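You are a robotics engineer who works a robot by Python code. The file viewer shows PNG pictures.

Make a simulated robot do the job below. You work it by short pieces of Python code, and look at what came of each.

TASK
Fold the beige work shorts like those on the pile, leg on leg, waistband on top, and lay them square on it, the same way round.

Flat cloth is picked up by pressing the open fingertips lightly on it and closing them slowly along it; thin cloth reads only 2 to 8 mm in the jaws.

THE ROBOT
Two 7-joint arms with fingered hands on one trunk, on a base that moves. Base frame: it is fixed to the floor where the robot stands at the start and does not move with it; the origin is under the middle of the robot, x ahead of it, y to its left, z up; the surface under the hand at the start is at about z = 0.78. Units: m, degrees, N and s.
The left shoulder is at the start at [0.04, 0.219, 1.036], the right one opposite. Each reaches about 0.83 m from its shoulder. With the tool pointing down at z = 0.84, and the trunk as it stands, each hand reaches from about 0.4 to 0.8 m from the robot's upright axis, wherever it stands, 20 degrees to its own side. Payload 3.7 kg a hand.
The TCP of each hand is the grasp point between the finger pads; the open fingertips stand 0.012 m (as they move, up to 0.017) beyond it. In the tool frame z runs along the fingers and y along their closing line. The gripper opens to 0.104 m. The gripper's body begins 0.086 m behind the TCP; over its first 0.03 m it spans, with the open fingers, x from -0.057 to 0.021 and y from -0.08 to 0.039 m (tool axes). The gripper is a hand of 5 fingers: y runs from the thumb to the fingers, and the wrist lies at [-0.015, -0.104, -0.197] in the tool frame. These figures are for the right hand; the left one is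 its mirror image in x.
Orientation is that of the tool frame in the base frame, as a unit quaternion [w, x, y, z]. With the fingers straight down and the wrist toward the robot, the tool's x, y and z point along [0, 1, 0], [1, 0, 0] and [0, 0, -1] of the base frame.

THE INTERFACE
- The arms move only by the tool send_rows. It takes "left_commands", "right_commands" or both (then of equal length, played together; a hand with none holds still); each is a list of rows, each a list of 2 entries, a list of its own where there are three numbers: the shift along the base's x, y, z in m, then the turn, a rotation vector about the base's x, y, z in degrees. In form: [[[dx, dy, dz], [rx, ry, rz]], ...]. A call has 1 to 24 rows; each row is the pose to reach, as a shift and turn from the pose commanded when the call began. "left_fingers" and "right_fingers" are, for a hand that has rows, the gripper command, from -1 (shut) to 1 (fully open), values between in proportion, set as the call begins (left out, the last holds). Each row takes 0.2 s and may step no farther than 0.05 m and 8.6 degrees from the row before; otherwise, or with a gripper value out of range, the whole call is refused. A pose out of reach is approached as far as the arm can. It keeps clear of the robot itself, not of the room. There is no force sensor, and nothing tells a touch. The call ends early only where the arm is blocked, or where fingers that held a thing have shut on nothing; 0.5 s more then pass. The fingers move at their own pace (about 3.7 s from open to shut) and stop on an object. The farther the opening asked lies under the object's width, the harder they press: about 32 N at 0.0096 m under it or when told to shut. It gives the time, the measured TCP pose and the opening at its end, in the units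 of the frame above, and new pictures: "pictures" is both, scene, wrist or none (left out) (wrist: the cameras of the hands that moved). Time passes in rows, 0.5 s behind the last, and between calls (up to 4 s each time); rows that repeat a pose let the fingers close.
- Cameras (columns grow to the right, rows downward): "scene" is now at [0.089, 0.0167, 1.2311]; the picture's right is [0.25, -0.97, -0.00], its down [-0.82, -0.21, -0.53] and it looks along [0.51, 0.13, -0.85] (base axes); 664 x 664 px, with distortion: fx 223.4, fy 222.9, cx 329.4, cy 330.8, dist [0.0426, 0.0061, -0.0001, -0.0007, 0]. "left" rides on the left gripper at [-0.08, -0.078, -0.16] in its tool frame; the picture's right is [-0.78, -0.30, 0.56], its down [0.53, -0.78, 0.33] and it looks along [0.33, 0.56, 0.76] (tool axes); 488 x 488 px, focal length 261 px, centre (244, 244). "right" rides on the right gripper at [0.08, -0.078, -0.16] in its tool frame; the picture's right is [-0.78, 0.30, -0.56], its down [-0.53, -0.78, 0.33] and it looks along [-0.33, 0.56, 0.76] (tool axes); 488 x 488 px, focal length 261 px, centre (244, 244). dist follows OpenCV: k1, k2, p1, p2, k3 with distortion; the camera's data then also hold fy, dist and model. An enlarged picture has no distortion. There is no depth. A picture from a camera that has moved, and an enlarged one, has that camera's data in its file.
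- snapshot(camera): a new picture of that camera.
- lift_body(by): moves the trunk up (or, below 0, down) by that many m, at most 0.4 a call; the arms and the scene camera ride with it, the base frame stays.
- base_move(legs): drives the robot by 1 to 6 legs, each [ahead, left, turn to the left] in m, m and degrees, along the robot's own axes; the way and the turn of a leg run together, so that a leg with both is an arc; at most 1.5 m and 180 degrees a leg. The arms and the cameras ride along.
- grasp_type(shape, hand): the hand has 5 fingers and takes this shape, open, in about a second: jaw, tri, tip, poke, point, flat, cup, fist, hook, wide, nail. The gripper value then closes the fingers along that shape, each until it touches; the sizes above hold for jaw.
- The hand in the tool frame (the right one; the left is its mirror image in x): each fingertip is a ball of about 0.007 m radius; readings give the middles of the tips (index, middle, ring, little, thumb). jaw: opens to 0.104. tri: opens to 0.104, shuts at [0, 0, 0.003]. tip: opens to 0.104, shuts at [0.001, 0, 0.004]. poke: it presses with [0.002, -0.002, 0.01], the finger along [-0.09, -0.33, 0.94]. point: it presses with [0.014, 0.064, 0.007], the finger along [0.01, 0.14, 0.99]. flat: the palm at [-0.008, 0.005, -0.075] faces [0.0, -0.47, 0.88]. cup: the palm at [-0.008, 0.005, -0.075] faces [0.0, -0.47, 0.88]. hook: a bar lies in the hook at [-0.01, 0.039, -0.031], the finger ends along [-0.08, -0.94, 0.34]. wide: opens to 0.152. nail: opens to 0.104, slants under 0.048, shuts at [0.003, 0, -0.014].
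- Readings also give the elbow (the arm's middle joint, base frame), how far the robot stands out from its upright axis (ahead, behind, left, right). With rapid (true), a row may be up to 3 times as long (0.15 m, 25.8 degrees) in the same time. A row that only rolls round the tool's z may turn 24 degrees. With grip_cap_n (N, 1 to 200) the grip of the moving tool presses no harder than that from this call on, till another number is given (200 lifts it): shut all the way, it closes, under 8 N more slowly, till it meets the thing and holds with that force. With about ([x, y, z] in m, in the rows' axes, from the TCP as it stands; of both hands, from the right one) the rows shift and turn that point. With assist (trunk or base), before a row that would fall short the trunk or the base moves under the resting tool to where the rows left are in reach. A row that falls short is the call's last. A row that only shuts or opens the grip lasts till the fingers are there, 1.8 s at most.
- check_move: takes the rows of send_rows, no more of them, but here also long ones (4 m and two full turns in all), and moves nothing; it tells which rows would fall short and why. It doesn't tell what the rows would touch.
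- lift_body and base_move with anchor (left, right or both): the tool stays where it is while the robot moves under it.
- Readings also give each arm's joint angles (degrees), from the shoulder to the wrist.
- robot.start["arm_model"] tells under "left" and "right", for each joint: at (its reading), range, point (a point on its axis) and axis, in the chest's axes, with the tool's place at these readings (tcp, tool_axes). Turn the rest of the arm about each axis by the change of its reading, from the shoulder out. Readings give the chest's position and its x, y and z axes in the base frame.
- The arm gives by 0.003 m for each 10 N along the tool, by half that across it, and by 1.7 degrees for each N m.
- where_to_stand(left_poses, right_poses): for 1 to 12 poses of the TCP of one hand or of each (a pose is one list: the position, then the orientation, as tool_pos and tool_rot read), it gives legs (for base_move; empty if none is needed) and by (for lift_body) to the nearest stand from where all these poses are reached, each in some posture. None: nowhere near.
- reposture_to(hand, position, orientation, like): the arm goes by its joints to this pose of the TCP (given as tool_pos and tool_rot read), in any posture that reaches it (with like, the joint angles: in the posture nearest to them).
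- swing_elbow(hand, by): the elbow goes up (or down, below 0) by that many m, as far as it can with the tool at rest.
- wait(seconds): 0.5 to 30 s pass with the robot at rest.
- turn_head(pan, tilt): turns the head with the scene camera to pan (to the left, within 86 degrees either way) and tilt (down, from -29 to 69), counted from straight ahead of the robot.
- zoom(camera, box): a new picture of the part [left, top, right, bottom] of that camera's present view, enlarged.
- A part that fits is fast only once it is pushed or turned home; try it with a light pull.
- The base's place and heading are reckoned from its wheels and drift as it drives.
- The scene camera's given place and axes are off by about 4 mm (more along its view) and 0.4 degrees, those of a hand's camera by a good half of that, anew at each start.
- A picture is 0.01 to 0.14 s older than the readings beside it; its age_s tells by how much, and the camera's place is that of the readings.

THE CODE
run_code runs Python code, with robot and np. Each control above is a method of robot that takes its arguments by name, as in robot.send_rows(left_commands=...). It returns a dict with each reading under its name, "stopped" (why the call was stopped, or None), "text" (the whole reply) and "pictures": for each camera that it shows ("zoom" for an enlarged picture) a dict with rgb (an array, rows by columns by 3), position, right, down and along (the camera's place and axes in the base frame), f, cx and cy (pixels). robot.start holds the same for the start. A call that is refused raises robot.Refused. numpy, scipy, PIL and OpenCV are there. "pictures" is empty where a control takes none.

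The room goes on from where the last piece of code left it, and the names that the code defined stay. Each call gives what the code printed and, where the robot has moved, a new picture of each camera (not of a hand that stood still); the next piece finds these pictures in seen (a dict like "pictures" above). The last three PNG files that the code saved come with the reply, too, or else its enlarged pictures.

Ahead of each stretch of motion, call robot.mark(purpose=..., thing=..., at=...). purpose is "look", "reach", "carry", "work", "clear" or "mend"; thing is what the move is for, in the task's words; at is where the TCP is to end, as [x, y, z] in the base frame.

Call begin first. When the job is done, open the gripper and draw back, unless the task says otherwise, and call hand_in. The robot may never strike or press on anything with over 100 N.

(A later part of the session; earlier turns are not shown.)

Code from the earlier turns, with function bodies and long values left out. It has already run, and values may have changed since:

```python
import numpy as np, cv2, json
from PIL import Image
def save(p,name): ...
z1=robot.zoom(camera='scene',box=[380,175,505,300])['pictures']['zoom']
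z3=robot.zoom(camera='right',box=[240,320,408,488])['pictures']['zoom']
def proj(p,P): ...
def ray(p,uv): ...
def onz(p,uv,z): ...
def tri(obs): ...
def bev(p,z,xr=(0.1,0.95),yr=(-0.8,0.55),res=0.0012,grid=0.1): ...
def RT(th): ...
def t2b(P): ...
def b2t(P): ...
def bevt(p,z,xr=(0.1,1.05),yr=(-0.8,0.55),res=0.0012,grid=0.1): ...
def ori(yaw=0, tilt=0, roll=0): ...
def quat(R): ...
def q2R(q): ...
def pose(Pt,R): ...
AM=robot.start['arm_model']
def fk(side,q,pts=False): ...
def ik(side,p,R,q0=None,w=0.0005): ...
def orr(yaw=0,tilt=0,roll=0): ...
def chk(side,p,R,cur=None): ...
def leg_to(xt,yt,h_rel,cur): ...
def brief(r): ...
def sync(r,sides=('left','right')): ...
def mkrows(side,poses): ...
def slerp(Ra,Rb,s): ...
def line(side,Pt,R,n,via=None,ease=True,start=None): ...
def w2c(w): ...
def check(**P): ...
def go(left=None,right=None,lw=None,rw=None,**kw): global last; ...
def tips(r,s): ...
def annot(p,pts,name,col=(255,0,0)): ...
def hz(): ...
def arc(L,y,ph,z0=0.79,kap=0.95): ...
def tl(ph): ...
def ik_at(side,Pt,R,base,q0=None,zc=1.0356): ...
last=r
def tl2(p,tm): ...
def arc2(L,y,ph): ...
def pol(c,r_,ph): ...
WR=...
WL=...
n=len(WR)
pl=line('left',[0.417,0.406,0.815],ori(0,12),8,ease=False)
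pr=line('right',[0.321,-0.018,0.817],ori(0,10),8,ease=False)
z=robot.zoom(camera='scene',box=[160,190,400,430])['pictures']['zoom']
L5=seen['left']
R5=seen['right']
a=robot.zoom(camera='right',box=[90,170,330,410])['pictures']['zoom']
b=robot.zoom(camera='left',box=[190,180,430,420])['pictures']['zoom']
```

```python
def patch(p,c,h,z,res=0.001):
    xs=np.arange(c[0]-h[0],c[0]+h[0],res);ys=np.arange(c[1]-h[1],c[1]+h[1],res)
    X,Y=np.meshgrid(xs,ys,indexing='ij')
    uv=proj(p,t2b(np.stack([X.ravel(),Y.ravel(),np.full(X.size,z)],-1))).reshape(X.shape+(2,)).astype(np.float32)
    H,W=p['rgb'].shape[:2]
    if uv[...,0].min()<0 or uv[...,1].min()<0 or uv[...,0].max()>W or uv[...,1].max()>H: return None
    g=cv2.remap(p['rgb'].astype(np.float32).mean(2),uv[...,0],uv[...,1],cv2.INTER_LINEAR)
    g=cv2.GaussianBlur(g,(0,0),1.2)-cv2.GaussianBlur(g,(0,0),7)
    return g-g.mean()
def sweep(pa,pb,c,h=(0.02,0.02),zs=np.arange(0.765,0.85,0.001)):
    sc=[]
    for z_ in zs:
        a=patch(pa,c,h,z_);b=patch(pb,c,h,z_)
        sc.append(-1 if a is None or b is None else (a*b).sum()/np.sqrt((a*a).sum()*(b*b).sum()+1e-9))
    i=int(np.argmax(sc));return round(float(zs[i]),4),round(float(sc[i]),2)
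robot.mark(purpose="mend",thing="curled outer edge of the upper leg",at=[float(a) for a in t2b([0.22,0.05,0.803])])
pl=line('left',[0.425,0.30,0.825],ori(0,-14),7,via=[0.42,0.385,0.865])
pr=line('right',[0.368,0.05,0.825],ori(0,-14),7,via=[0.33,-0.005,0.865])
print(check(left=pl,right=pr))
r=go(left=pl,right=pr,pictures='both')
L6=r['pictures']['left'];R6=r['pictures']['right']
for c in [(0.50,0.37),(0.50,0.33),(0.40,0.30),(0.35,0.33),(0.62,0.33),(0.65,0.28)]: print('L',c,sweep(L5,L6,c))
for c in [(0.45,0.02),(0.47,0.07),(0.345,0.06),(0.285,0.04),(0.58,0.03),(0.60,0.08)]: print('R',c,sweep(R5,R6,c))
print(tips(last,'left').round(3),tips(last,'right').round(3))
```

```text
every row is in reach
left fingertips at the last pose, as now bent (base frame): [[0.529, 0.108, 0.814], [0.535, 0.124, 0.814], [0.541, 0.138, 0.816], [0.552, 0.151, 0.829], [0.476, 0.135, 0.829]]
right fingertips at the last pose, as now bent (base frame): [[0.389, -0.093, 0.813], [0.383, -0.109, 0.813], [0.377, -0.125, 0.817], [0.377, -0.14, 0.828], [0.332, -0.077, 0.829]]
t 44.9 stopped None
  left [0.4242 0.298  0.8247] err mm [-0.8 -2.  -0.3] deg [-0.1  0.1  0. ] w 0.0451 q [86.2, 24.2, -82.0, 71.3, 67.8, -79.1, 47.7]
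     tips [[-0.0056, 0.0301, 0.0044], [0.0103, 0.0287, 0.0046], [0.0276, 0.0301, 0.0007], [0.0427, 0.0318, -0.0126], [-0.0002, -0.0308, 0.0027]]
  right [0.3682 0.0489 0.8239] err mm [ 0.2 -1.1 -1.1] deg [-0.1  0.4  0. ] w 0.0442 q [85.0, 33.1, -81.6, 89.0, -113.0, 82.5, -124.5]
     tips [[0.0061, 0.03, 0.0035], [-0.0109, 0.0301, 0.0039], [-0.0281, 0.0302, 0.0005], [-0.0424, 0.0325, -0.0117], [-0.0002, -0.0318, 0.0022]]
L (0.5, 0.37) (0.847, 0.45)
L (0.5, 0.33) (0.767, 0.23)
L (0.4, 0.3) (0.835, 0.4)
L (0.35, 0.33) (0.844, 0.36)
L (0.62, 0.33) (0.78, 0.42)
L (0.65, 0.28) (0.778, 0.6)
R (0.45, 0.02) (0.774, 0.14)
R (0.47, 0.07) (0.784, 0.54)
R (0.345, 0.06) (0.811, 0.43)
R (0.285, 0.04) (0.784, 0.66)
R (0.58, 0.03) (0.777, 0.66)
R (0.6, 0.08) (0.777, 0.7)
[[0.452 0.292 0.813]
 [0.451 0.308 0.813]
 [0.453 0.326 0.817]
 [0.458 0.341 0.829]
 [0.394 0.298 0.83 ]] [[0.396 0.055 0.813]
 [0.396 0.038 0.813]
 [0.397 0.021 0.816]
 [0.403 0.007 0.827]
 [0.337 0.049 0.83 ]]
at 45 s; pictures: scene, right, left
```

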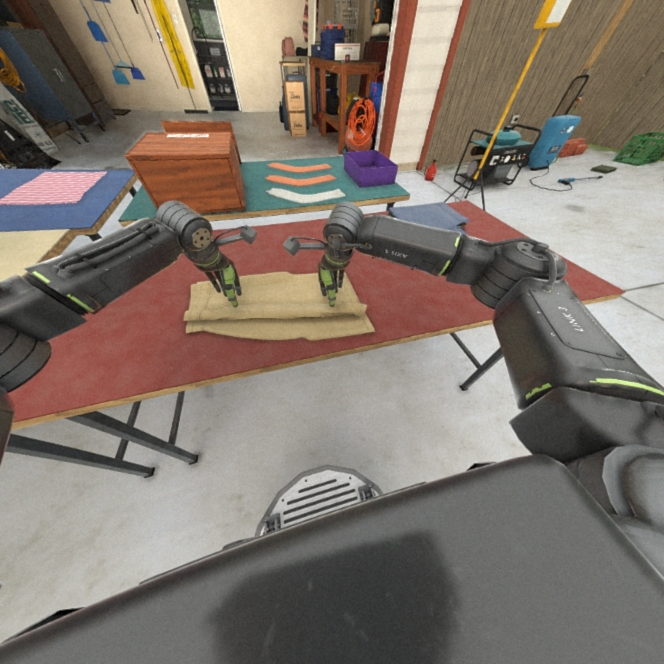

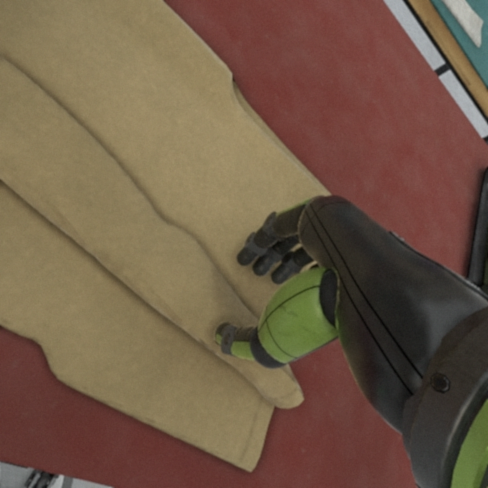

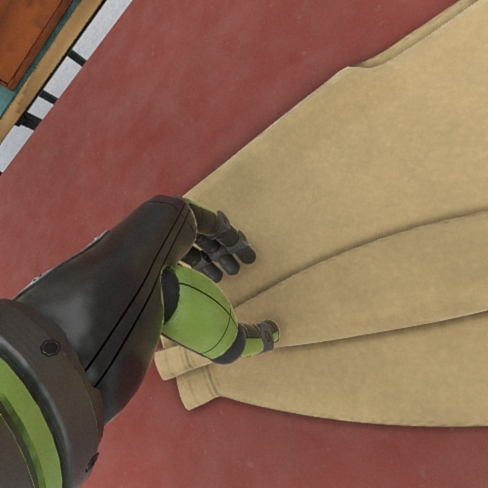

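```python
Image.fromarray(np.hstack([bevt(L6,0.797,xr=(0.2,0.65),yr=(0.1,0.5),res=0.0008,grid=0.05),bevt(R6,0.797,xr=(0.2,0.65),yr=(-0.12,0.28),res=0.0008,grid=0.05)])).save('b2.png')
for c in [(0.47,0.2),(0.48,0.15),(0.38,0.2),(0.37,0.15),(0.31,0.17),(0.45,0.12),(0.52,0.2)]: print(c,sweep(L6,R6,c,h=(0.015,0.03)))
z=robot.zoom(camera='scene',box=[160,190,400,430])['pictures']['zoom'];save(z,'z.png')
```

```text
(0.47, 0.2) (0.784, 0.38)
(0.48, 0.15) (0.841, 0.67)
(0.38, 0.2) (0.765, -1.0)
(0.37, 0.15) (0.765, -1.0)
(0.31, 0.17) (0.765, -1.0)
(0.45, 0.12) (0.765, -1.0)
(0.52, 0.2) (0.787, 0.43)
at 45 s; pictures: b2.png, z.png
```

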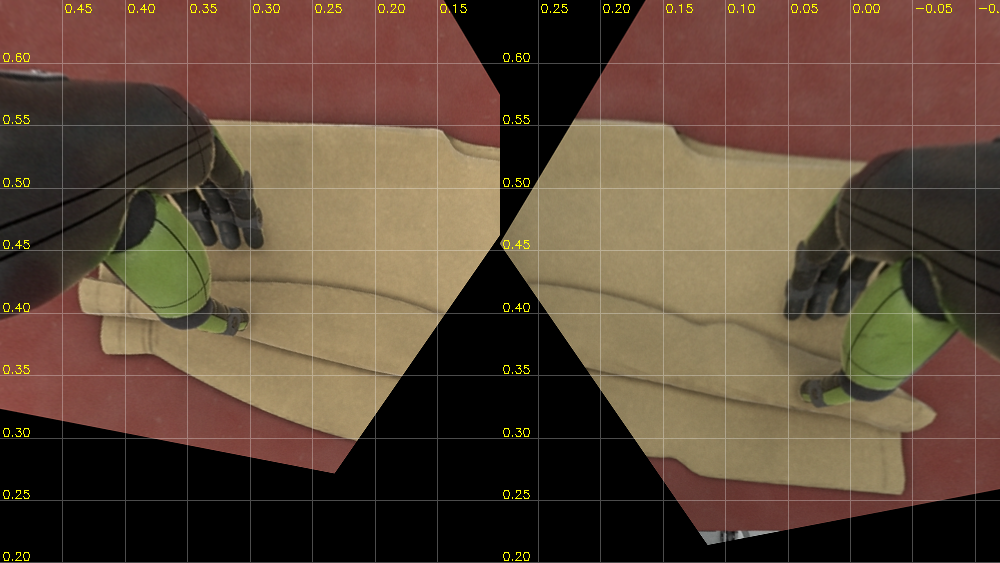

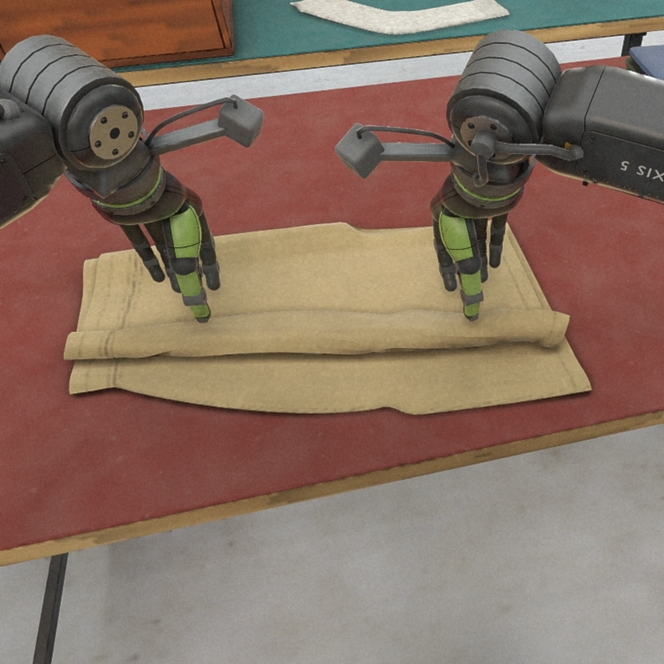

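```python
Rb=ori(0,-20)
pl=line('left',[0.421,0.30,0.8095],Rb,2);pl+=line('left',[0.345,0.305,0.8095],Rb,7,start=pl[-1],ease=False)
pr=line('right',[0.366,0.05,0.8095],Rb,2);pr+=line('right',[0.29,0.045,0.8095],Rb,7,start=pr[-1],ease=False)
print(check(left=pl,right=pr))
r=go(left=pl,right=pr,pictures='both')
z=robot.zoom(camera='scene',box=[160,190,400,430])['pictures']['zoom'];save(z,'z.png')
print(tips(last,'left').round(3),tips(last,'right').round(3))
```

```text
every row is in reach
left fingertips at the last pose, as now bent (base frame): [[0.455, 0.142, 0.795], [0.46, 0.158, 0.795], [0.468, 0.172, 0.798], [0.479, 0.185, 0.81], [0.404, 0.169, 0.817]]
right fingertips at the last pose, as now bent (base frame): [[0.313, -0.069, 0.795], [0.307, -0.085, 0.795], [0.302, -0.101, 0.798], [0.302, -0.116, 0.809], [0.258, -0.054, 0.816]]
t 47.3 stopped None
  left [0.3454 0.3035 0.8084] err mm [ 0.4 -1.5 -1.1] deg [ 0.  -0.2  0. ] w 0.0448 q [84.0, 32.0, -82.4, 89.2, 70.3, -84.7, 57.0]
     tips [[-0.0056, 0.0301, 0.0044], [0.0103, 0.0287, 0.0046], [0.0276, 0.0301, 0.0007], [0.0427, 0.0318, -0.0126], [-0.0002, -0.0308, 0.0027]]
  right [0.29   0.0431 0.8085] err mm [-0.  -1.9 -1. ] deg [0.  0.1 0. ] w 0.0442 q [82.8, 39.7, -81.8, 104.0, -109.7, 87.1, -116.7]
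     tips [[0.0061, 0.03, 0.0035], [-0.0109, 0.0301, 0.0039], [-0.0281, 0.0302, 0.0005], [-0.0424, 0.0325, -0.0117], [-0.0002, -0.0318, 0.0022]]
[[0.372 0.298 0.794]
 [0.371 0.314 0.794]
 [0.374 0.331 0.798]
 [0.38  0.346 0.809]
 [0.316 0.303 0.816]] [[0.317 0.049 0.795]
 [0.317 0.032 0.795]
 [0.318 0.015 0.798]
 [0.325 0.001 0.808]
 [0.259 0.043 0.817]]
at 47 s; pictures: scene, right, left, z.png
```

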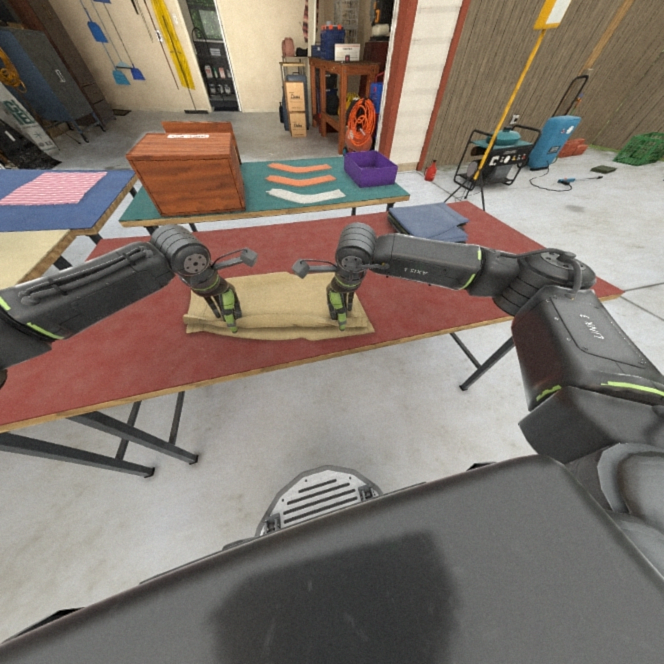

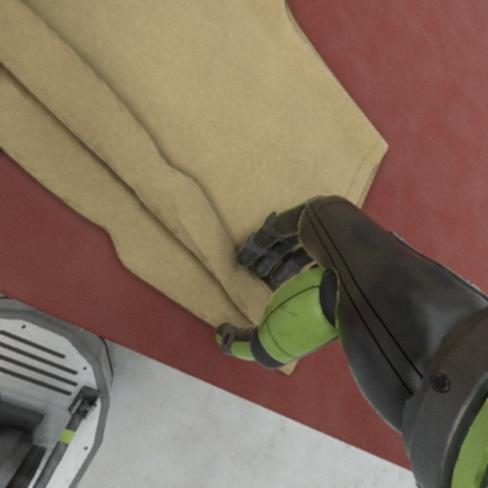

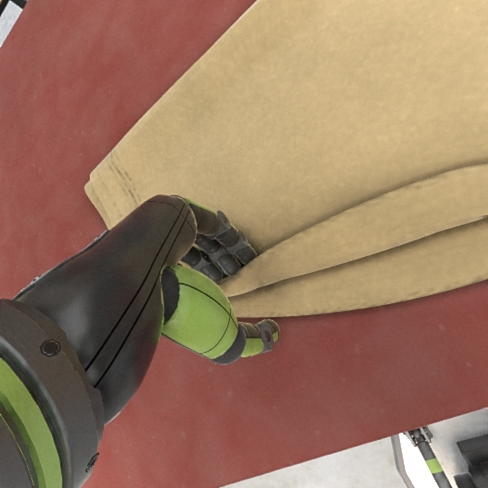

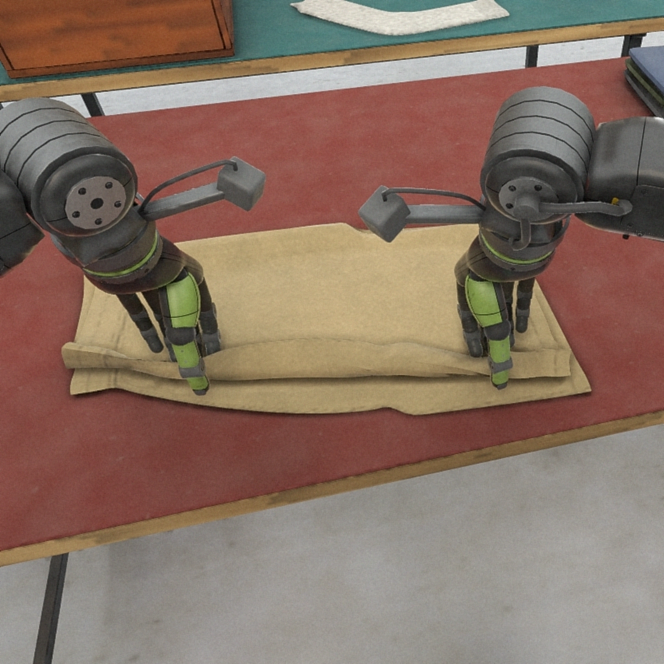

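```python
pl=line('left',[0.272,0.295,0.8085],Rb,7,ease=False)
pr=line('right',[0.215,0.055,0.8085],Rb,7,ease=False)
print(check(left=pl,right=pr))
r=go(left=pl,right=pr,pictures='both')
z=robot.zoom(camera='scene',box=[160,190,400,430])['pictures']['zoom'];save(z,'z.png')
```

```text
every row is in reach
left fingertips at the last pose, as now bent (base frame): [[0.383, 0.159, 0.794], [0.388, 0.176, 0.794], [0.396, 0.19, 0.797], [0.408, 0.202, 0.809], [0.332, 0.186, 0.816]]
right fingertips at the last pose, as now bent (base frame): [[0.247, -0.032, 0.794], [0.241, -0.048, 0.794], [0.236, -0.065, 0.797], [0.236, -0.08, 0.808], [0.192, -0.017, 0.815]]
t 49.4 stopped None
  left [0.2716 0.2936 0.8079] err mm [-0.4 -1.4 -0.6] deg [-0.1 -0.3  0. ] w 0.0448 q [82.3, 37.1, -81.8, 107.6, 69.0, -89.1, 69.4]
     tips [[-0.0056, 0.0301, 0.0044], [0.0103, 0.0287, 0.0046], [0.0276, 0.0301, 0.0007], [0.0427, 0.0318, -0.0126], [-0.0002, -0.0308, 0.0027]]
  right [0.2148 0.0538 0.8077] err mm [-0.2 -1.2 -0.8] deg [0.  0.1 0. ] w 0.044 q [81.7, 43.4, -81.9, 120.9, -110.5, 91.0, -104.2]
     tips [[0.0065, 0.0287, 0.0044], [-0.0108, 0.0285, 0.0039], [-0.0281, 0.0302, 0.0005], [-0.0424, 0.0325, -0.0117], [-0.0002, -0.0318, 0.0022]]
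at 50 s; pictures: scene, right, left, z.png
```

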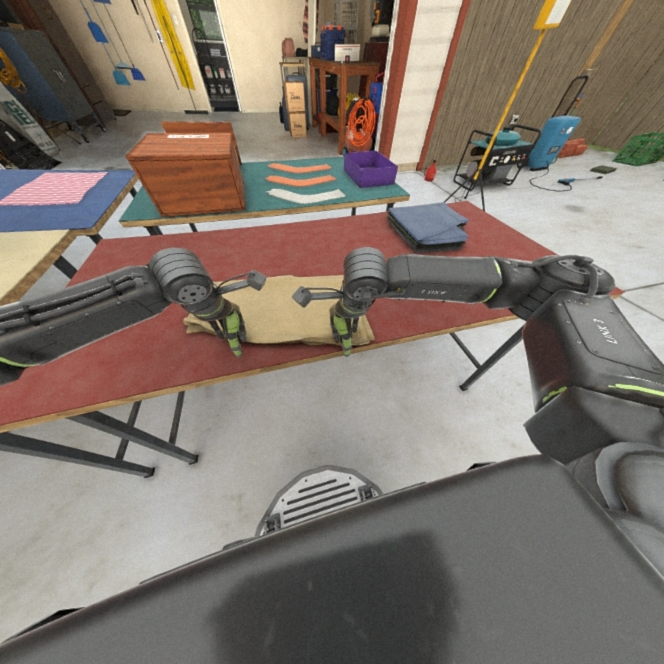

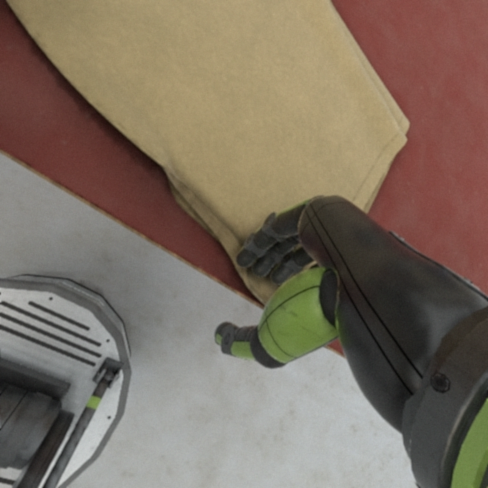

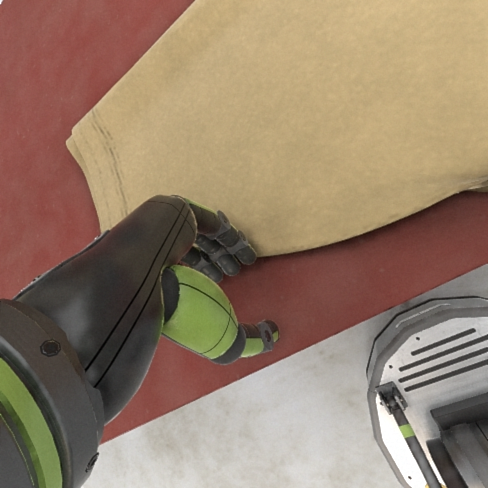

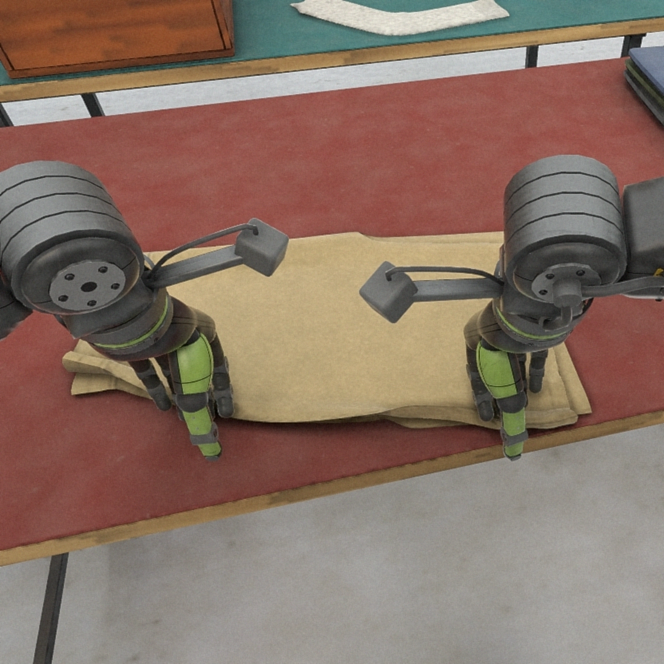

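```python
pl=line('left',[0.36,0.43,0.90],ori(0,-10),7,via=[0.265,0.30,0.89])
pr=line('right',[0.28,-0.05,0.90],ori(0,-10),7,via=[0.21,0.05,0.89])
r=go(left=pl,right=pr,pictures='both')
L7=r['pictures']['left'];R7=r['pictures']['right']
z=robot.zoom(camera='scene',box=[160,190,400,430])['pictures']['zoom'];save(z,'z.png')
Image.fromarray(bevt(z,0.787,xr=(0.18,0.68),yr=(-0.15,0.55),res=0.0007,grid=0.05)).save('b1.png')
Image.fromarray(np.hstack([bevt(L7,0.787,xr=(0.18,0.65),yr=(0.12,0.52),res=0.0008,grid=0.05),bevt(R7,0.787,xr=(0.18,0.65),yr=(-0.14,0.26),res=0.0008,grid=0.05)])).save('b2.png')
```

```text
t 51.7 stopped None
  left [0.3602 0.4294 0.8999] err mm [ 0.2 -0.6 -0.1] deg [0.1 0.1 0. ] w 0.0448 q [90.1, 50.1, -76.6, 94.9, 72.3, -84.1, 43.9]
     tips [[-0.0056, 0.0301, 0.0044], [0.0103, 0.0287, 0.0046], [0.0276, 0.0301, 0.0007], [0.0427, 0.0318, -0.0126], [-0.0002, -0.0308, 0.0027]]
  right [ 0.28   -0.0518  0.8988] err mm [-0.  -1.8 -1.2] deg [-0.2  0.   0.3] w 0.0445 q [88.7, 57.6, -74.2, 114.7, -107.0, 88.5, -125.2]
     tips [[0.0065, 0.0287, 0.0044], [-0.0108, 0.0285, 0.0039], [-0.0281, 0.0302, 0.0005], [-0.0424, 0.0325, -0.0117], [-0.0002, -0.0318, 0.0022]]
at 52 s; pictures: scene, right, left, z.png, b1.png, b2.png
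```

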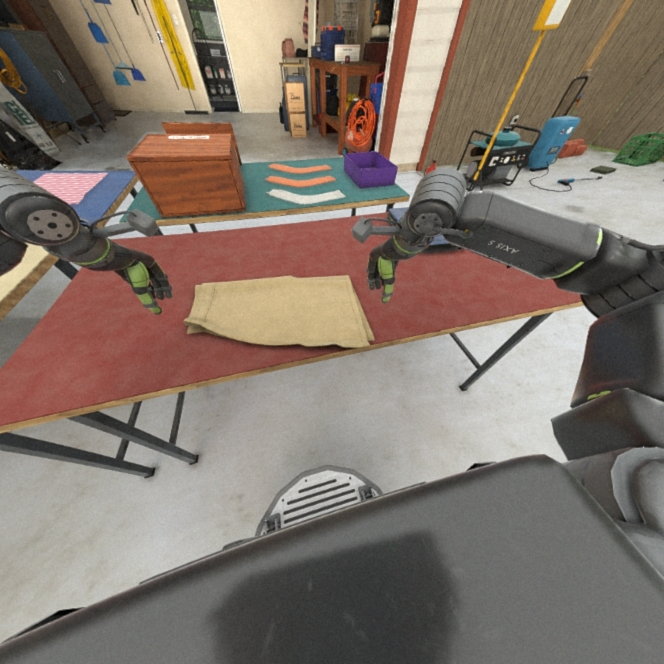

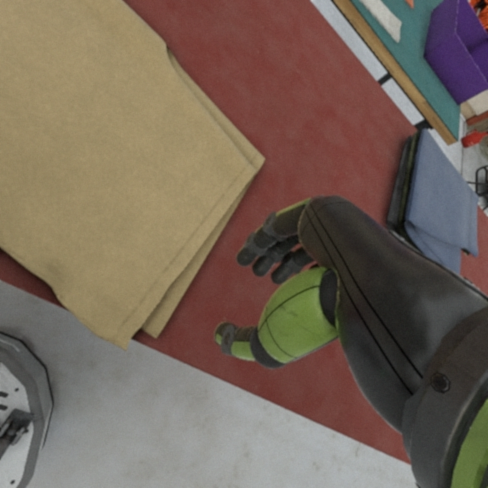

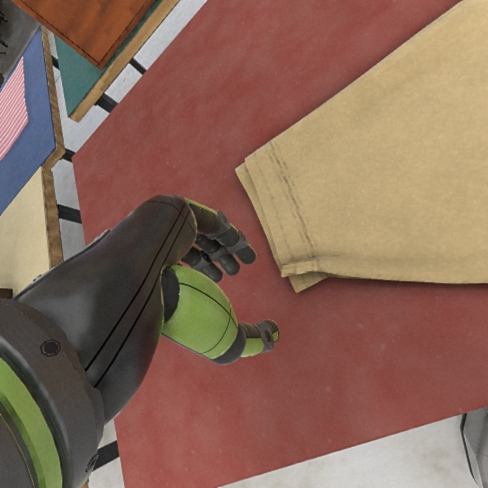

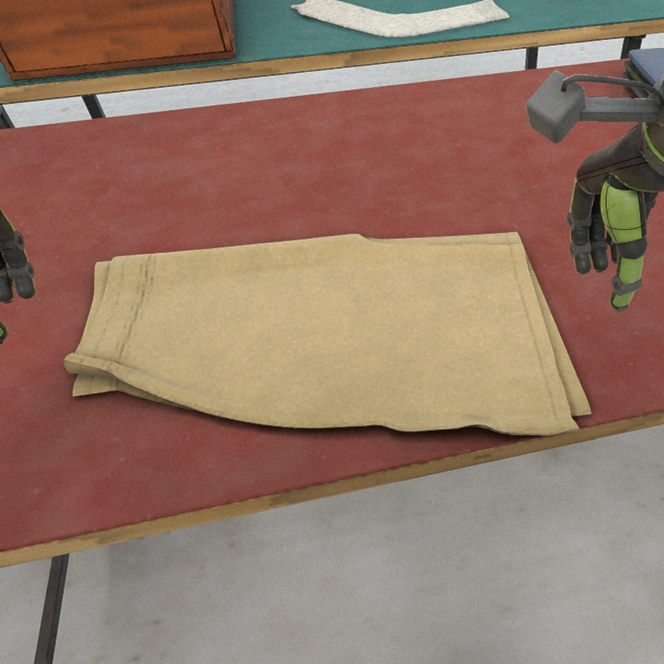

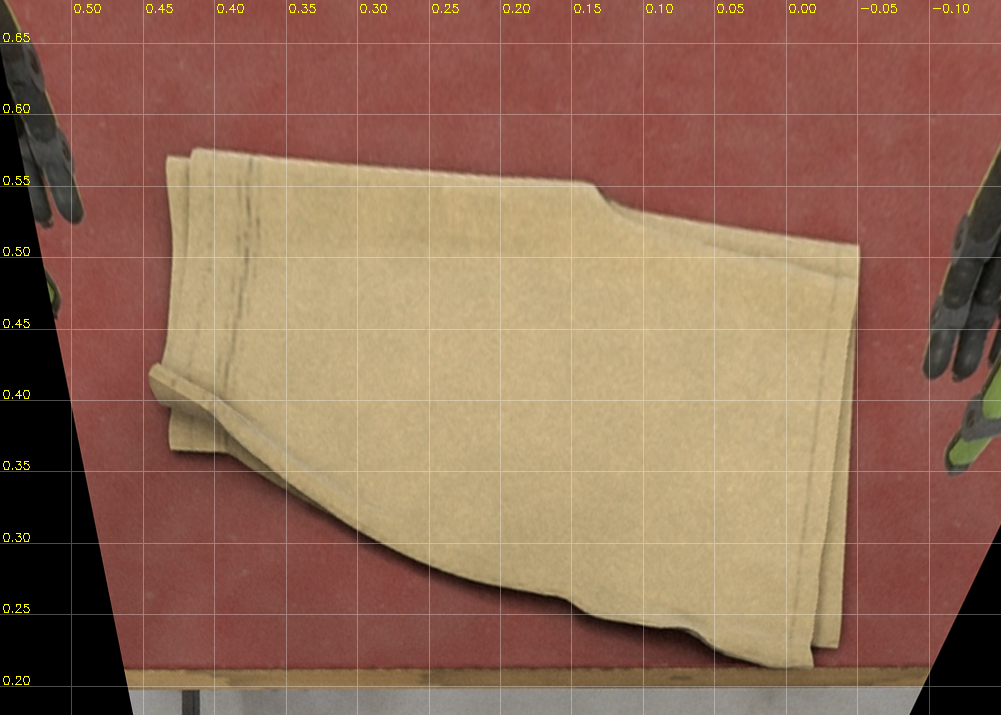

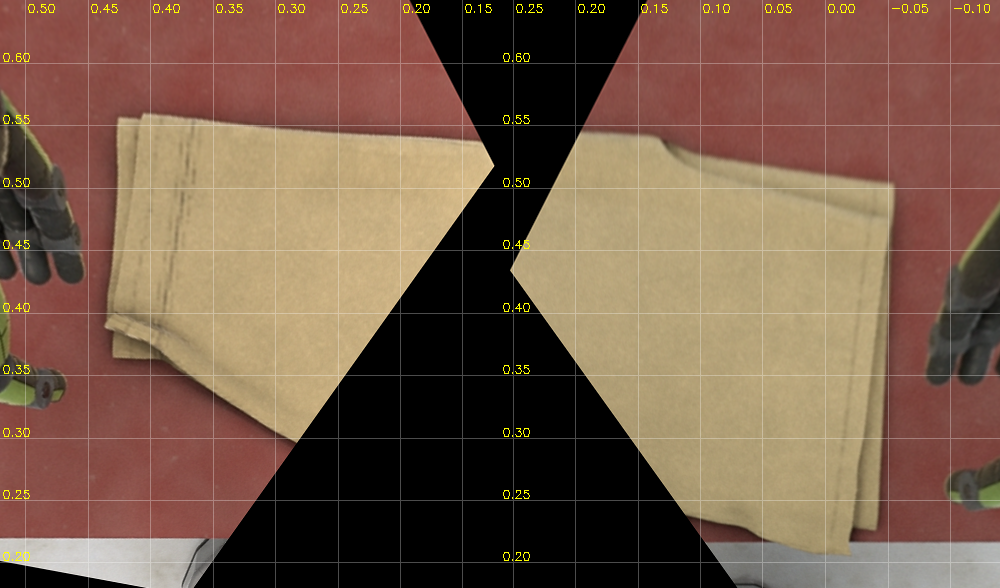

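```python
a=robot.zoom(camera='left',box=[220,140,390,310])['pictures']['zoom']
b=robot.zoom(camera='right',box=[360,120,488,280])['pictures']['zoom'];save(b,'z2.png');ZP=b
c=robot.zoom(camera='scene',box=[175,285,245,355])['pictures']['zoom'];save(c,'z3.png')
save(a,'z1.png')
```

```text
at 52 s; pictures: z2.png, z3.png, z1.png
```

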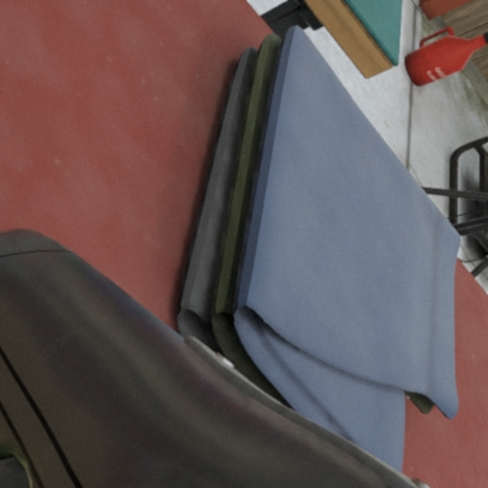

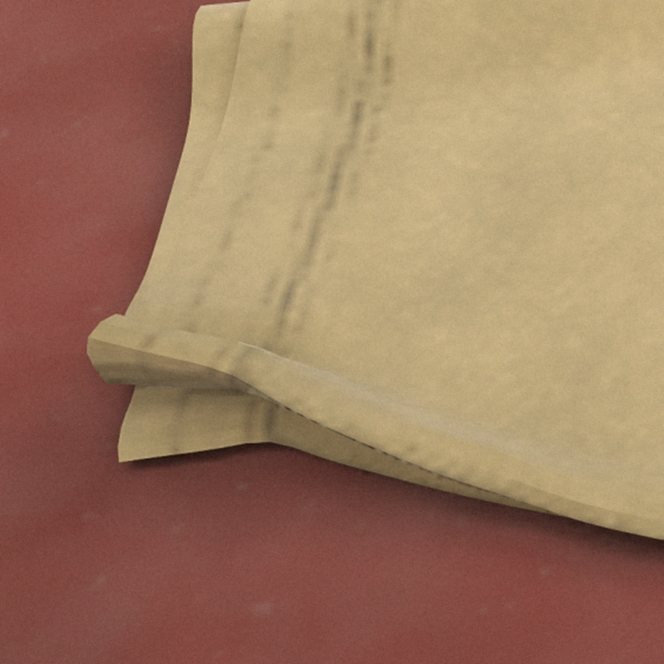

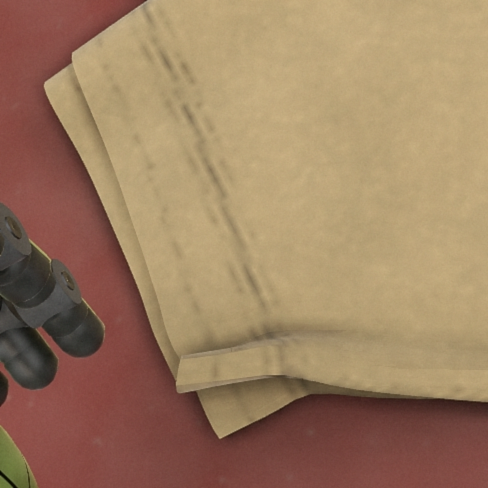

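```python
def margin(side,q):
    rg=np.array(AM[side]['range']);return float(np.min(np.minimum(q-rg[:,0],rg[:,1]-q)))
def run_path(side,P,base,q0,zc=1.0356):
    q=q0;out=[]
    for Pt,R in P:
        q,e,a=ik_at(side,Pt,R,base,q,zc);out.append((q.copy(),e,a,margin(side,q)))
    return out
for yaw in (90,75):
  for base in [(-0.03,0.18,0),(-0.08,0.18,0),(-0.05,0.22,0),(-0.05,0.18,10)]:
    print('yaw',yaw,base)
    for s,x,sg in (('left',0.385,-1),('right',0.53,1)):
        P=[([x,0.41,0.85],ori(sg*yaw*k)) for k in (0.3,0.6)]+[([x-0.03*(ph/180),0.15+0.255*np.cos(np.radians(ph)),0.79+0.24*np.sin(np.radians(ph))],ori(sg*yaw)) for ph in (0,45,90,135,172)]
        o=run_path(s,P,base,last[s+'_joint angles'])
        for i in (2,4,6): print('   ',s,i,o[i][0].round(0),round(o[i][1],3),round(o[i][2],1),round(o[i][3]))
```

```text
yaw 90 (-0.03, 0.18, 0)
    left 2 [ 70.  64. -74. 103. 112. -68. -57.] 0.0 0.0 41
    left 4 [104.  24. -72.  94. 114. -76. -14.] 0.0 0.0 39
    left 6 [ 88. -17. -91.  64.  96. -52. -11.] 0.0 0.0 6
    right 2 [ 101.  -11. -123.   68.  -90.   17. -169.] 0.036 23.6 3
    right 4 [ 108.   31.  -83.   99.  -90.   62. -169.] 0.055 33.3 3
    right 6 [ 120.   54. -144.  112. -125.   15. -169.] 0.062 38.2 3
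yaw 90 (-0.08, 0.18, 0)
    left 2 [ 70.  56. -70.  91. 111. -74. -61.] 0.0 0.0 41
    left 4 [101.  19. -70.  81. 112. -81. -22.] 0.0 0.0 34
    left 6 [ 88. -20. -90.  50. 103. -54. -25.] 0.002 0.5 3
    right 2 [ 100.  -13. -127.   61.  -90.   13. -169.] 0.046 28.5 3
    right 4 [ 119.   29. -103.   96.  -90.   43. -169.] 0.057 38.3 3
    right 6 [ 117.   51. -144.  102. -128.    6. -169.] 0.058 40.4 3
yaw 90 (-0.05, 0.22, 0)
    left 2 [ 69.  56. -71. 101. 107. -69. -52.] 0.0 0.0 43
    left 4 [102.  15. -70.  85. 110. -78. -15.] 0.0 0.0 37
    left 6 [ 86. -20. -90.  58.  95. -49. -15.] 0.016 4.3 3
    right 2 [ 103.   -7. -127.   71.  -90.   13. -169.] 0.037 24.9 3
    right 4 [ 115.   36.  -95.  101.  -90.   53. -169.] 0.059 37.6 3
    right 6 [ 117.   58. -144.  106. -132.    9. -169.] 0.066 42.3 3
yaw 90 (-0.05, 0.18, 10)
    left 2 [ 70.  44. -69.  88. 107. -77. -60.] 0.0 0.0 38
    left 4 [100.   8. -68.  78. 112. -81. -24.] 0.0 0.0 31
    left 6 [ 85. -20. -90.  65.  95. -47. -18.] 0.027 7.3 3
    right 2 [ 102.    1. -124.   72.  -90.   18. -169.] 0.032 21.7 3
    right 4 [ 105.   42.  -78.  101.  -90.   69. -169.] 0.055 31.9 3
    right 6 [ 123.   67. -144.  115. -125.   27. -169.] 0.072 39.9 3
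yaw 75 (-0.03, 0.18, 0)
    left 2 [ 71.  68. -76. 110. 105. -59. -41.] 0.0 0.0 34
    left 4 [106.  26. -73. 100. 106. -73.   5.] 0.0 0.0 42
    left 6 [ 90. -16. -94.  71.  83. -50.  15.] 0.0 0.0 7
    right 2 [  95.  -11. -112.   60.  -90.   31. -169.] 0.025 14.6 3
    right 4 [ 103.   29.  -75.   92.  -90.   71. -169.] 0.038 21.6 3
    right 6 [ 123.   54. -144.  111. -113.   20. -169.] 0.047 29.9 3
yaw 75 (-0.08, 0.18, 0)
    left 2 [ 70.  60. -72.  98. 105. -64. -45.] 0.0 0.0 46
    left 4 [103.  22. -72.  88. 105. -76.  -4.] 0.0 0.0 39
    left 6 [ 87. -18. -89.  58.  86. -53.   1.] 0.0 0.0 5
    right 2 [  94.  -13. -115.   53.  -90.   27. -169.] 0.036 19.8 3
    right 4 [ 108.   27.  -86.   87.  -90.   60. -169.] 0.044 26.8 3
    right 6 [ 120.   49. -144.  103. -113.   13. -169.] 0.046 32.3 3
yaw 75 (-0.05, 0.22, 0)
    left 2 [ 70.  60. -73. 108. 100. -60. -34.] 0.0 0.0 36
    left 4 [104.  17. -72.  91. 102. -74.   4.] 0.0 0.0 40
    left 6 [ 86. -20. -90.  62.  80. -50.  10.] 0.012 3.3 3
    right 2 [  96.   -6. -114.   64.  -90.   29. -169.] 0.026 16.0 3
    right 4 [ 105.   34.  -79.   93.  -90.   67. -169.] 0.044 25.8 3
    right 6 [ 121.   57. -144.  107. -117.   18. -169.] 0.052 34.1 3
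yaw 75 (-0.05, 0.18, 10)
    left 2 [ 70.  48. -71.  96. 102. -67. -44.] 0.0 0.0 48
    left 4 [102.  11. -70.  86. 105. -76.  -5.] 0.0 0.0 34
    left 6 [ 85. -20. -90.  69.  81. -47.   6.] 0.023 6.1 3
    right 2 [  95.    1. -112.   64.  -90.   32. -169.] 0.02 12.5 3
    right 4 [ 101.   40.  -73.   95.  -90.   75. -169.] 0.036 20.2 3
    right 6 [ 127.   68. -144.  114. -114.   31. -169.] 0.053 31.2 3
at 52 s; pictures: none, as the robot has not moved
```

```python
qRf=np.array(last['right_joint angles'])+np.array([0,0,0,0,180,0,180]);qRf[5]*=-1
print(fk('right',qRf)[0],fk('right',last['right_joint angles'])[0])
Q0={'left':np.array(last['left_joint angles']),'right':qRf}
for yaw in (90,75):
  for base in [(-0.03,0.16,0),(0.0,0.16,0),(0.0,0.14,10),(0.03,0.14,0),(-0.02,0.12,0)]:
    print('yaw',yaw,base)
    for s,x,sg in (('left',0.385,-1),('right',0.53,1)):
        P=[([x,0.41,0.85],ori(sg*yaw*k)) for k in (0.3,0.6)]+[([x-0.03*(ph/180),0.15+0.255*np.cos(np.radians(ph))*(1 if ph<90 else 0.9),0.79+0.24*np.sin(np.radians(ph))],ori(sg*yaw)) for ph in (0,45,90,135,172)]
        o=run_path(s,P,base,Q0[s])
        for i in (2,4,6): print('   ',s,i,o[i][0].round(0),round(o[i][1],3),round(o[i][2],1),round(o[i][3]))
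```

```text
[ 0.4623166  -0.23188551 -0.13886559] [ 0.46236339 -0.2320837  -0.13886933]
yaw 90 (-0.03, 0.16, 0)
    left 2 [ 71.  66. -75. 102. 114. -69. -61.] 0.0 0.0 42
    left 4 [104.  27. -72.  95. 116. -76. -16.] 0.0 0.0 39
    left 6 [ 89.  -8. -92.  76.  94. -52.  -8.] 0.0 0.0 15
    right 2 [ 84. -20. -90.  28. 113. -53. -51.] 0.022 6.4 3
    right 4 [109.  15. -88.  52. 129. -82. -48.] 0.0 0.0 33
    right 6 [ 89.  47. -92.  70. 125. -74. -73.] 0.0 0.0 39
yaw 90 (0.0, 0.16, 0)
    left 2 [ 72.  71. -78. 109. 114. -66. -60.] 0.0 0.0 35
    left 4 [106.  29. -74. 102. 117. -73. -12.] 0.0 0.0 42
    left 6 [ 92.  -7. -95.  83.  92. -48.  -0.] 0.0 0.0 16
    right 2 [ 84. -20. -90.  31. 111. -55. -47.] 0.012 3.5 3
    right 4 [106.  19. -80.  64. 122. -82. -40.] 0.0 0.0 33
    right 6 [ 84.  52. -83.  80. 120. -75. -67.] 0.0 0.0 40
yaw 90 (0.0, 0.14, 10)
    left 2 [ 70.  56. -72.  98. 111. -75. -63.] 0.0 0.0 40
    left 4 [102.  19. -70.  95. 117. -78. -18.] 0.0 0.0 37
    left 6 [ 88. -15. -91.  77.  94. -52.  -9.] 0.0 0.0 8
    right 2 [ 78. -15. -66.  31.  85. -64. -43.] 0.0 0.0 8
    right 4 [ 91.  26. -53.  76. 100. -94. -26.] 0.0 0.0 21
    right 6 [ 58.  63. -49.  91. 107. -82. -57.] 0.0 0.0 33
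yaw 90 (0.03, 0.14, 0)
    left 2 [ 76.  78. -83. 114. 117. -65. -63.] 0.0 0.0 30
    left 4 [110.  35. -77. 110. 121. -70. -10.] 0.0 0.0 34
    left 6 [ 96.  -4. -99.  93.  90. -44.   9.] 0.0 0.0 19
    right 2 [ 83. -20. -90.  37. 107. -53. -40.] 0.01 2.9 3
    right 4 [105.  20. -78.  73. 119. -79. -32.] 0.0 0.0 36
    right 6 [ 82.  56. -82.  90. 117. -72. -61.] 0.0 0.0 43
yaw 90 (-0.02, 0.12, 0)
    left 2 [ 73.  71. -78. 101. 118. -70. -68.] 0.0 0.0 43
    left 4 [106.  35. -74. 100. 120. -76. -18.] 0.0 0.0 39
    left 6 [ 91.  -0. -94.  87.  94. -49.  -4.] 0.0 0.0 23
    right 2 [ 83. -20. -90.  34. 109. -48. -45.] 0.035 9.4 3
    right 4 [110.  10. -88.  53. 128. -79. -45.] 0.0 0.0 33
    right 6 [ 90.  46. -93.  76. 124. -70. -67.] 0.0 0.0 40
yaw 75 (-0.03, 0.16, 0)
    left 2 [ 71.  70. -77. 108. 108. -60. -45.] 0.0 0.0 36
    left 4 [106.  29. -74. 102. 108. -73.   3.] 0.0 0.0 42
    left 6 [ 91.  -7. -94.  82.  80. -51.  19.] 0.0 0.0 16
    right 2 [ 84. -20. -90.  31. 103. -49. -31.] 0.013 3.7 3
    right 4 [106.  19. -79.  64. 114. -77. -27.] 0.0 0.0 38
    right 6 [ 83.  52. -82.  79. 114. -68. -54.] 0.0 0.0 47
yaw 75 (0.0, 0.16, 0)
    left 2 [ 73.  75. -80. 115. 108. -57. -43.] 0.0 0.0 29
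    left 4 [109.  31. -75. 108. 109. -71.   8.] 0.0 0.0 36
    left 6 [ 93.  -7. -96.  88.  78. -50.  27.] 0.0 0.0 16
    right 2 [ 84. -20. -90.  35. 100. -51. -26.] 0.003 0.9 3
    right 4 [105.  23. -78.  74. 112. -76. -20.] 0.0 0.0 39
    right 6 [ 82.  57. -81.  88. 113. -66. -50.] 0.0 0.0 49
yaw 75 (0.0, 0.14, 10)
    left 2 [ 70.  60. -73. 105. 107. -65. -47.] 0.0 0.0 39
    left 4 [105.  22. -71. 101. 109. -74.  -0.] 0.0 0.0 41
    left 6 [ 91. -14. -94.  84.  81. -50.  17.] 0.0 0.0 9
    right 2 [ 78.  -9. -74.  46.  78. -58. -15.] 0.0 0.0 14
    right 4 [ 94.  31. -58.  84.  96. -87.  -9.] 0.0 0.0 28
    right 6 [ 62.  70. -58.  99. 106. -69. -42.] 0.0 0.0 45
yaw 75 (0.03, 0.14, 0)
    left 2 [ 76.  82. -85. 119. 110. -56. -47.] 0.0 0.0 25
    left 4 [113.  36. -77. 115. 112. -68.  10.] 0.0 0.0 29
    left 6 [ 96.  -5. -98.  98.  74. -48.  36.] 0.0 0.0 18
    right 2 [ 84. -20. -90.  41.  95. -50. -17.] 0.002 0.7 3
    right 4 [104.  23. -75.  81. 109. -76. -13.] 0.0 0.0 39
    right 6 [ 79.  60. -79.  97. 109. -64. -43.] 0.0 0.0 47
yaw 75 (-0.02, 0.12, 0)
    left 2 [ 73.  76. -80. 107. 113. -60. -53.] 0.0 0.0 37
    left 4 [108.  37. -75. 106. 112. -73.   0.] 0.0 0.0 38
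    left 6 [ 92.  -0. -95.  92.  78. -50.  23.] 0.0 0.0 23
    right 2 [ 83. -20. -90.  37.  97. -44. -23.] 0.027 7.0 3
    right 4 [105.  14. -77.  64. 110. -77. -22.] 0.0 0.0 37
    right 6 [ 81.  50. -79.  85. 110. -66. -46.] 0.0 0.0 49
at 52 s; pictures: none, as the robot has not moved
```

```python
robot.mark(purpose="mend",thing="curled waist corner of the upper leg",at=[float(a) for a in t2b([0.32,0.397,0.835])])
Rb=ori(0,-20)
pl=line('left',[0.392,0.398,0.812],Rb,5,via=[0.395,0.40,0.87])
for x,z_ in [(0.382,0.8115),(0.371,0.812),(0.36,0.8135),(0.35,0.816),(0.34,0.819),(0.33,0.823),(0.318,0.83),(0.305,0.845),(0.30,0.87),(0.305,0.89)]:
    pl.append((t2b([x,0.398,z_]),Rb))
r=go(left=pl,pictures='both')
a=robot.zoom(camera='left',box=[160,40,440,320])['pictures']['zoom'];save(a,'z1.png')
z=robot.zoom(camera='scene',box=[160,190,400,430])['pictures']['zoom'];save(z,'z.png')
```

```text
t 55.1 stopped None
  left [0.3054 0.3965 0.8896] err mm [ 0.4 -1.5 -0.4] deg [-0.1 -0.3  0. ] w 0.0448 q [89.8, 48.2, -75.8, 100.2, 78.7, -92.9, 50.4]
     tips [[-0.0056, 0.0301, 0.0044], [0.0103, 0.0287, 0.0046], [0.0276, 0.0301, 0.0007], [0.0427, 0.0318, -0.0126], [-0.0002, -0.0308, 0.0027]]
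at 55 s; pictures: scene, left, z1.png, z.png
```

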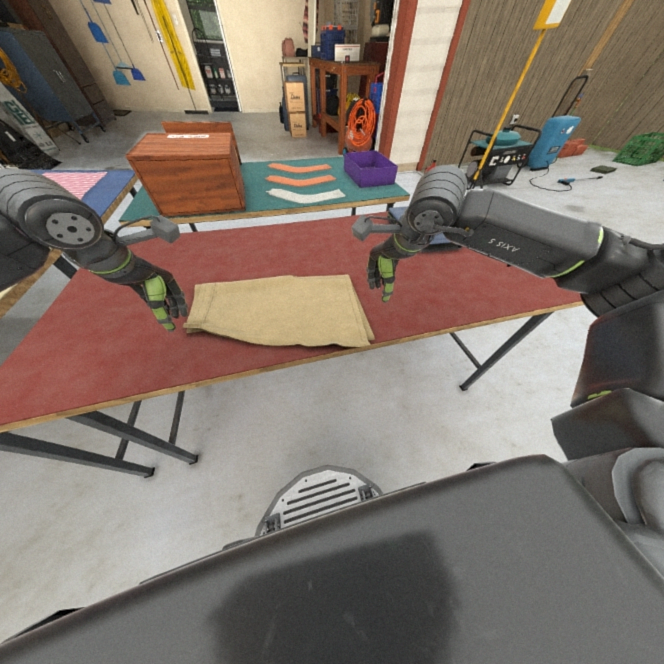

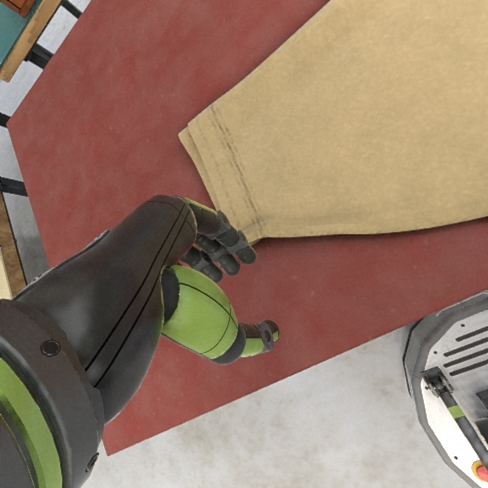

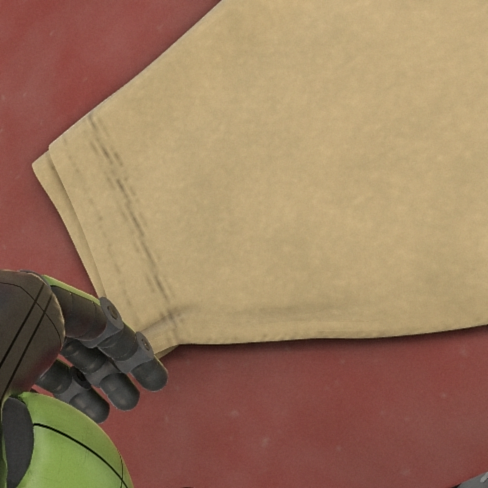

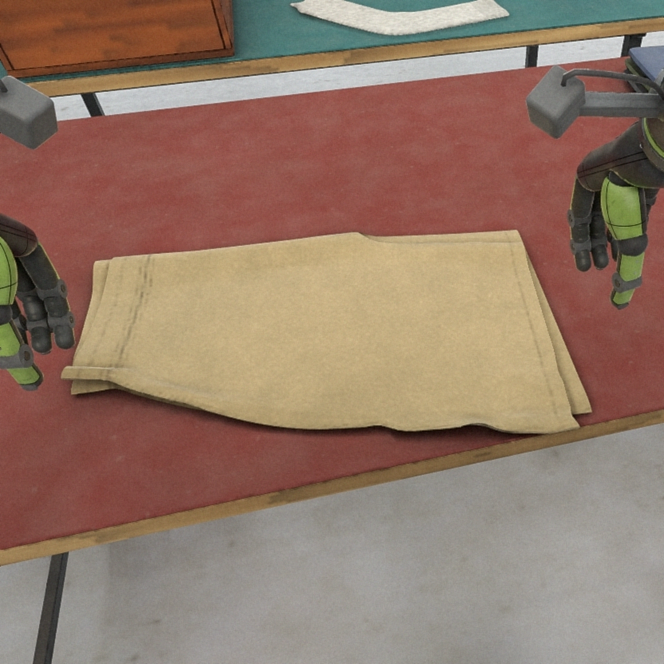

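```python
c=robot.zoom(camera='scene',box=[175,295,235,355])['pictures']['zoom'];save(c,'z3.png')
d=robot.zoom(camera='scene',box=[375,175,485,285])['pictures']['zoom'];save(d,'z2.png');ZS=d
for n,o in dict(fold_near=[(z1,(226,441)),(z3,(111,281)),(ZP,(243,308))],waist_near=[(z1,(597,317)),(z3,(406,441)),(ZP,(452,418))],fold_far=[(z1,(82,175)),(ZP,(294,26))],waist_far=[(z1,(456,152)),(ZP,(460,237))],hemx=[(z1,(505,345)),(ZP,(405,392))]).items():
    X,e=tri(o);print(n,b2t(X).round(4),e)
Image.fromarray(np.hstack([bevt(z1,0.825,xr=(0.48,0.92),yr=(-0.68,-0.27),res=0.0008,grid=0.05),bevt(ZP,0.825,xr=(0.48,0.92),yr=(-0.68,-0.27),res=0.0008,grid=0.05)])).save('b2.png')
```

```text
fold_near [ 0.5852 -0.3464  0.8223] [0.0022, 0.0031, 0.0022]
waist_near [ 0.6667 -0.61    0.8222] [0.0028, 0.0047, 0.0021]
fold_far [ 0.8878 -0.3665  0.8101] [0.0011, 0.0011]
waist_far [ 0.8678 -0.6254  0.8169] [0.0001, 0.0001]
hemx [ 0.6472 -0.5389  0.8208] [0.0003, 0.0003]
at 55 s; pictures: z3.png, z2.png, b2.png
```

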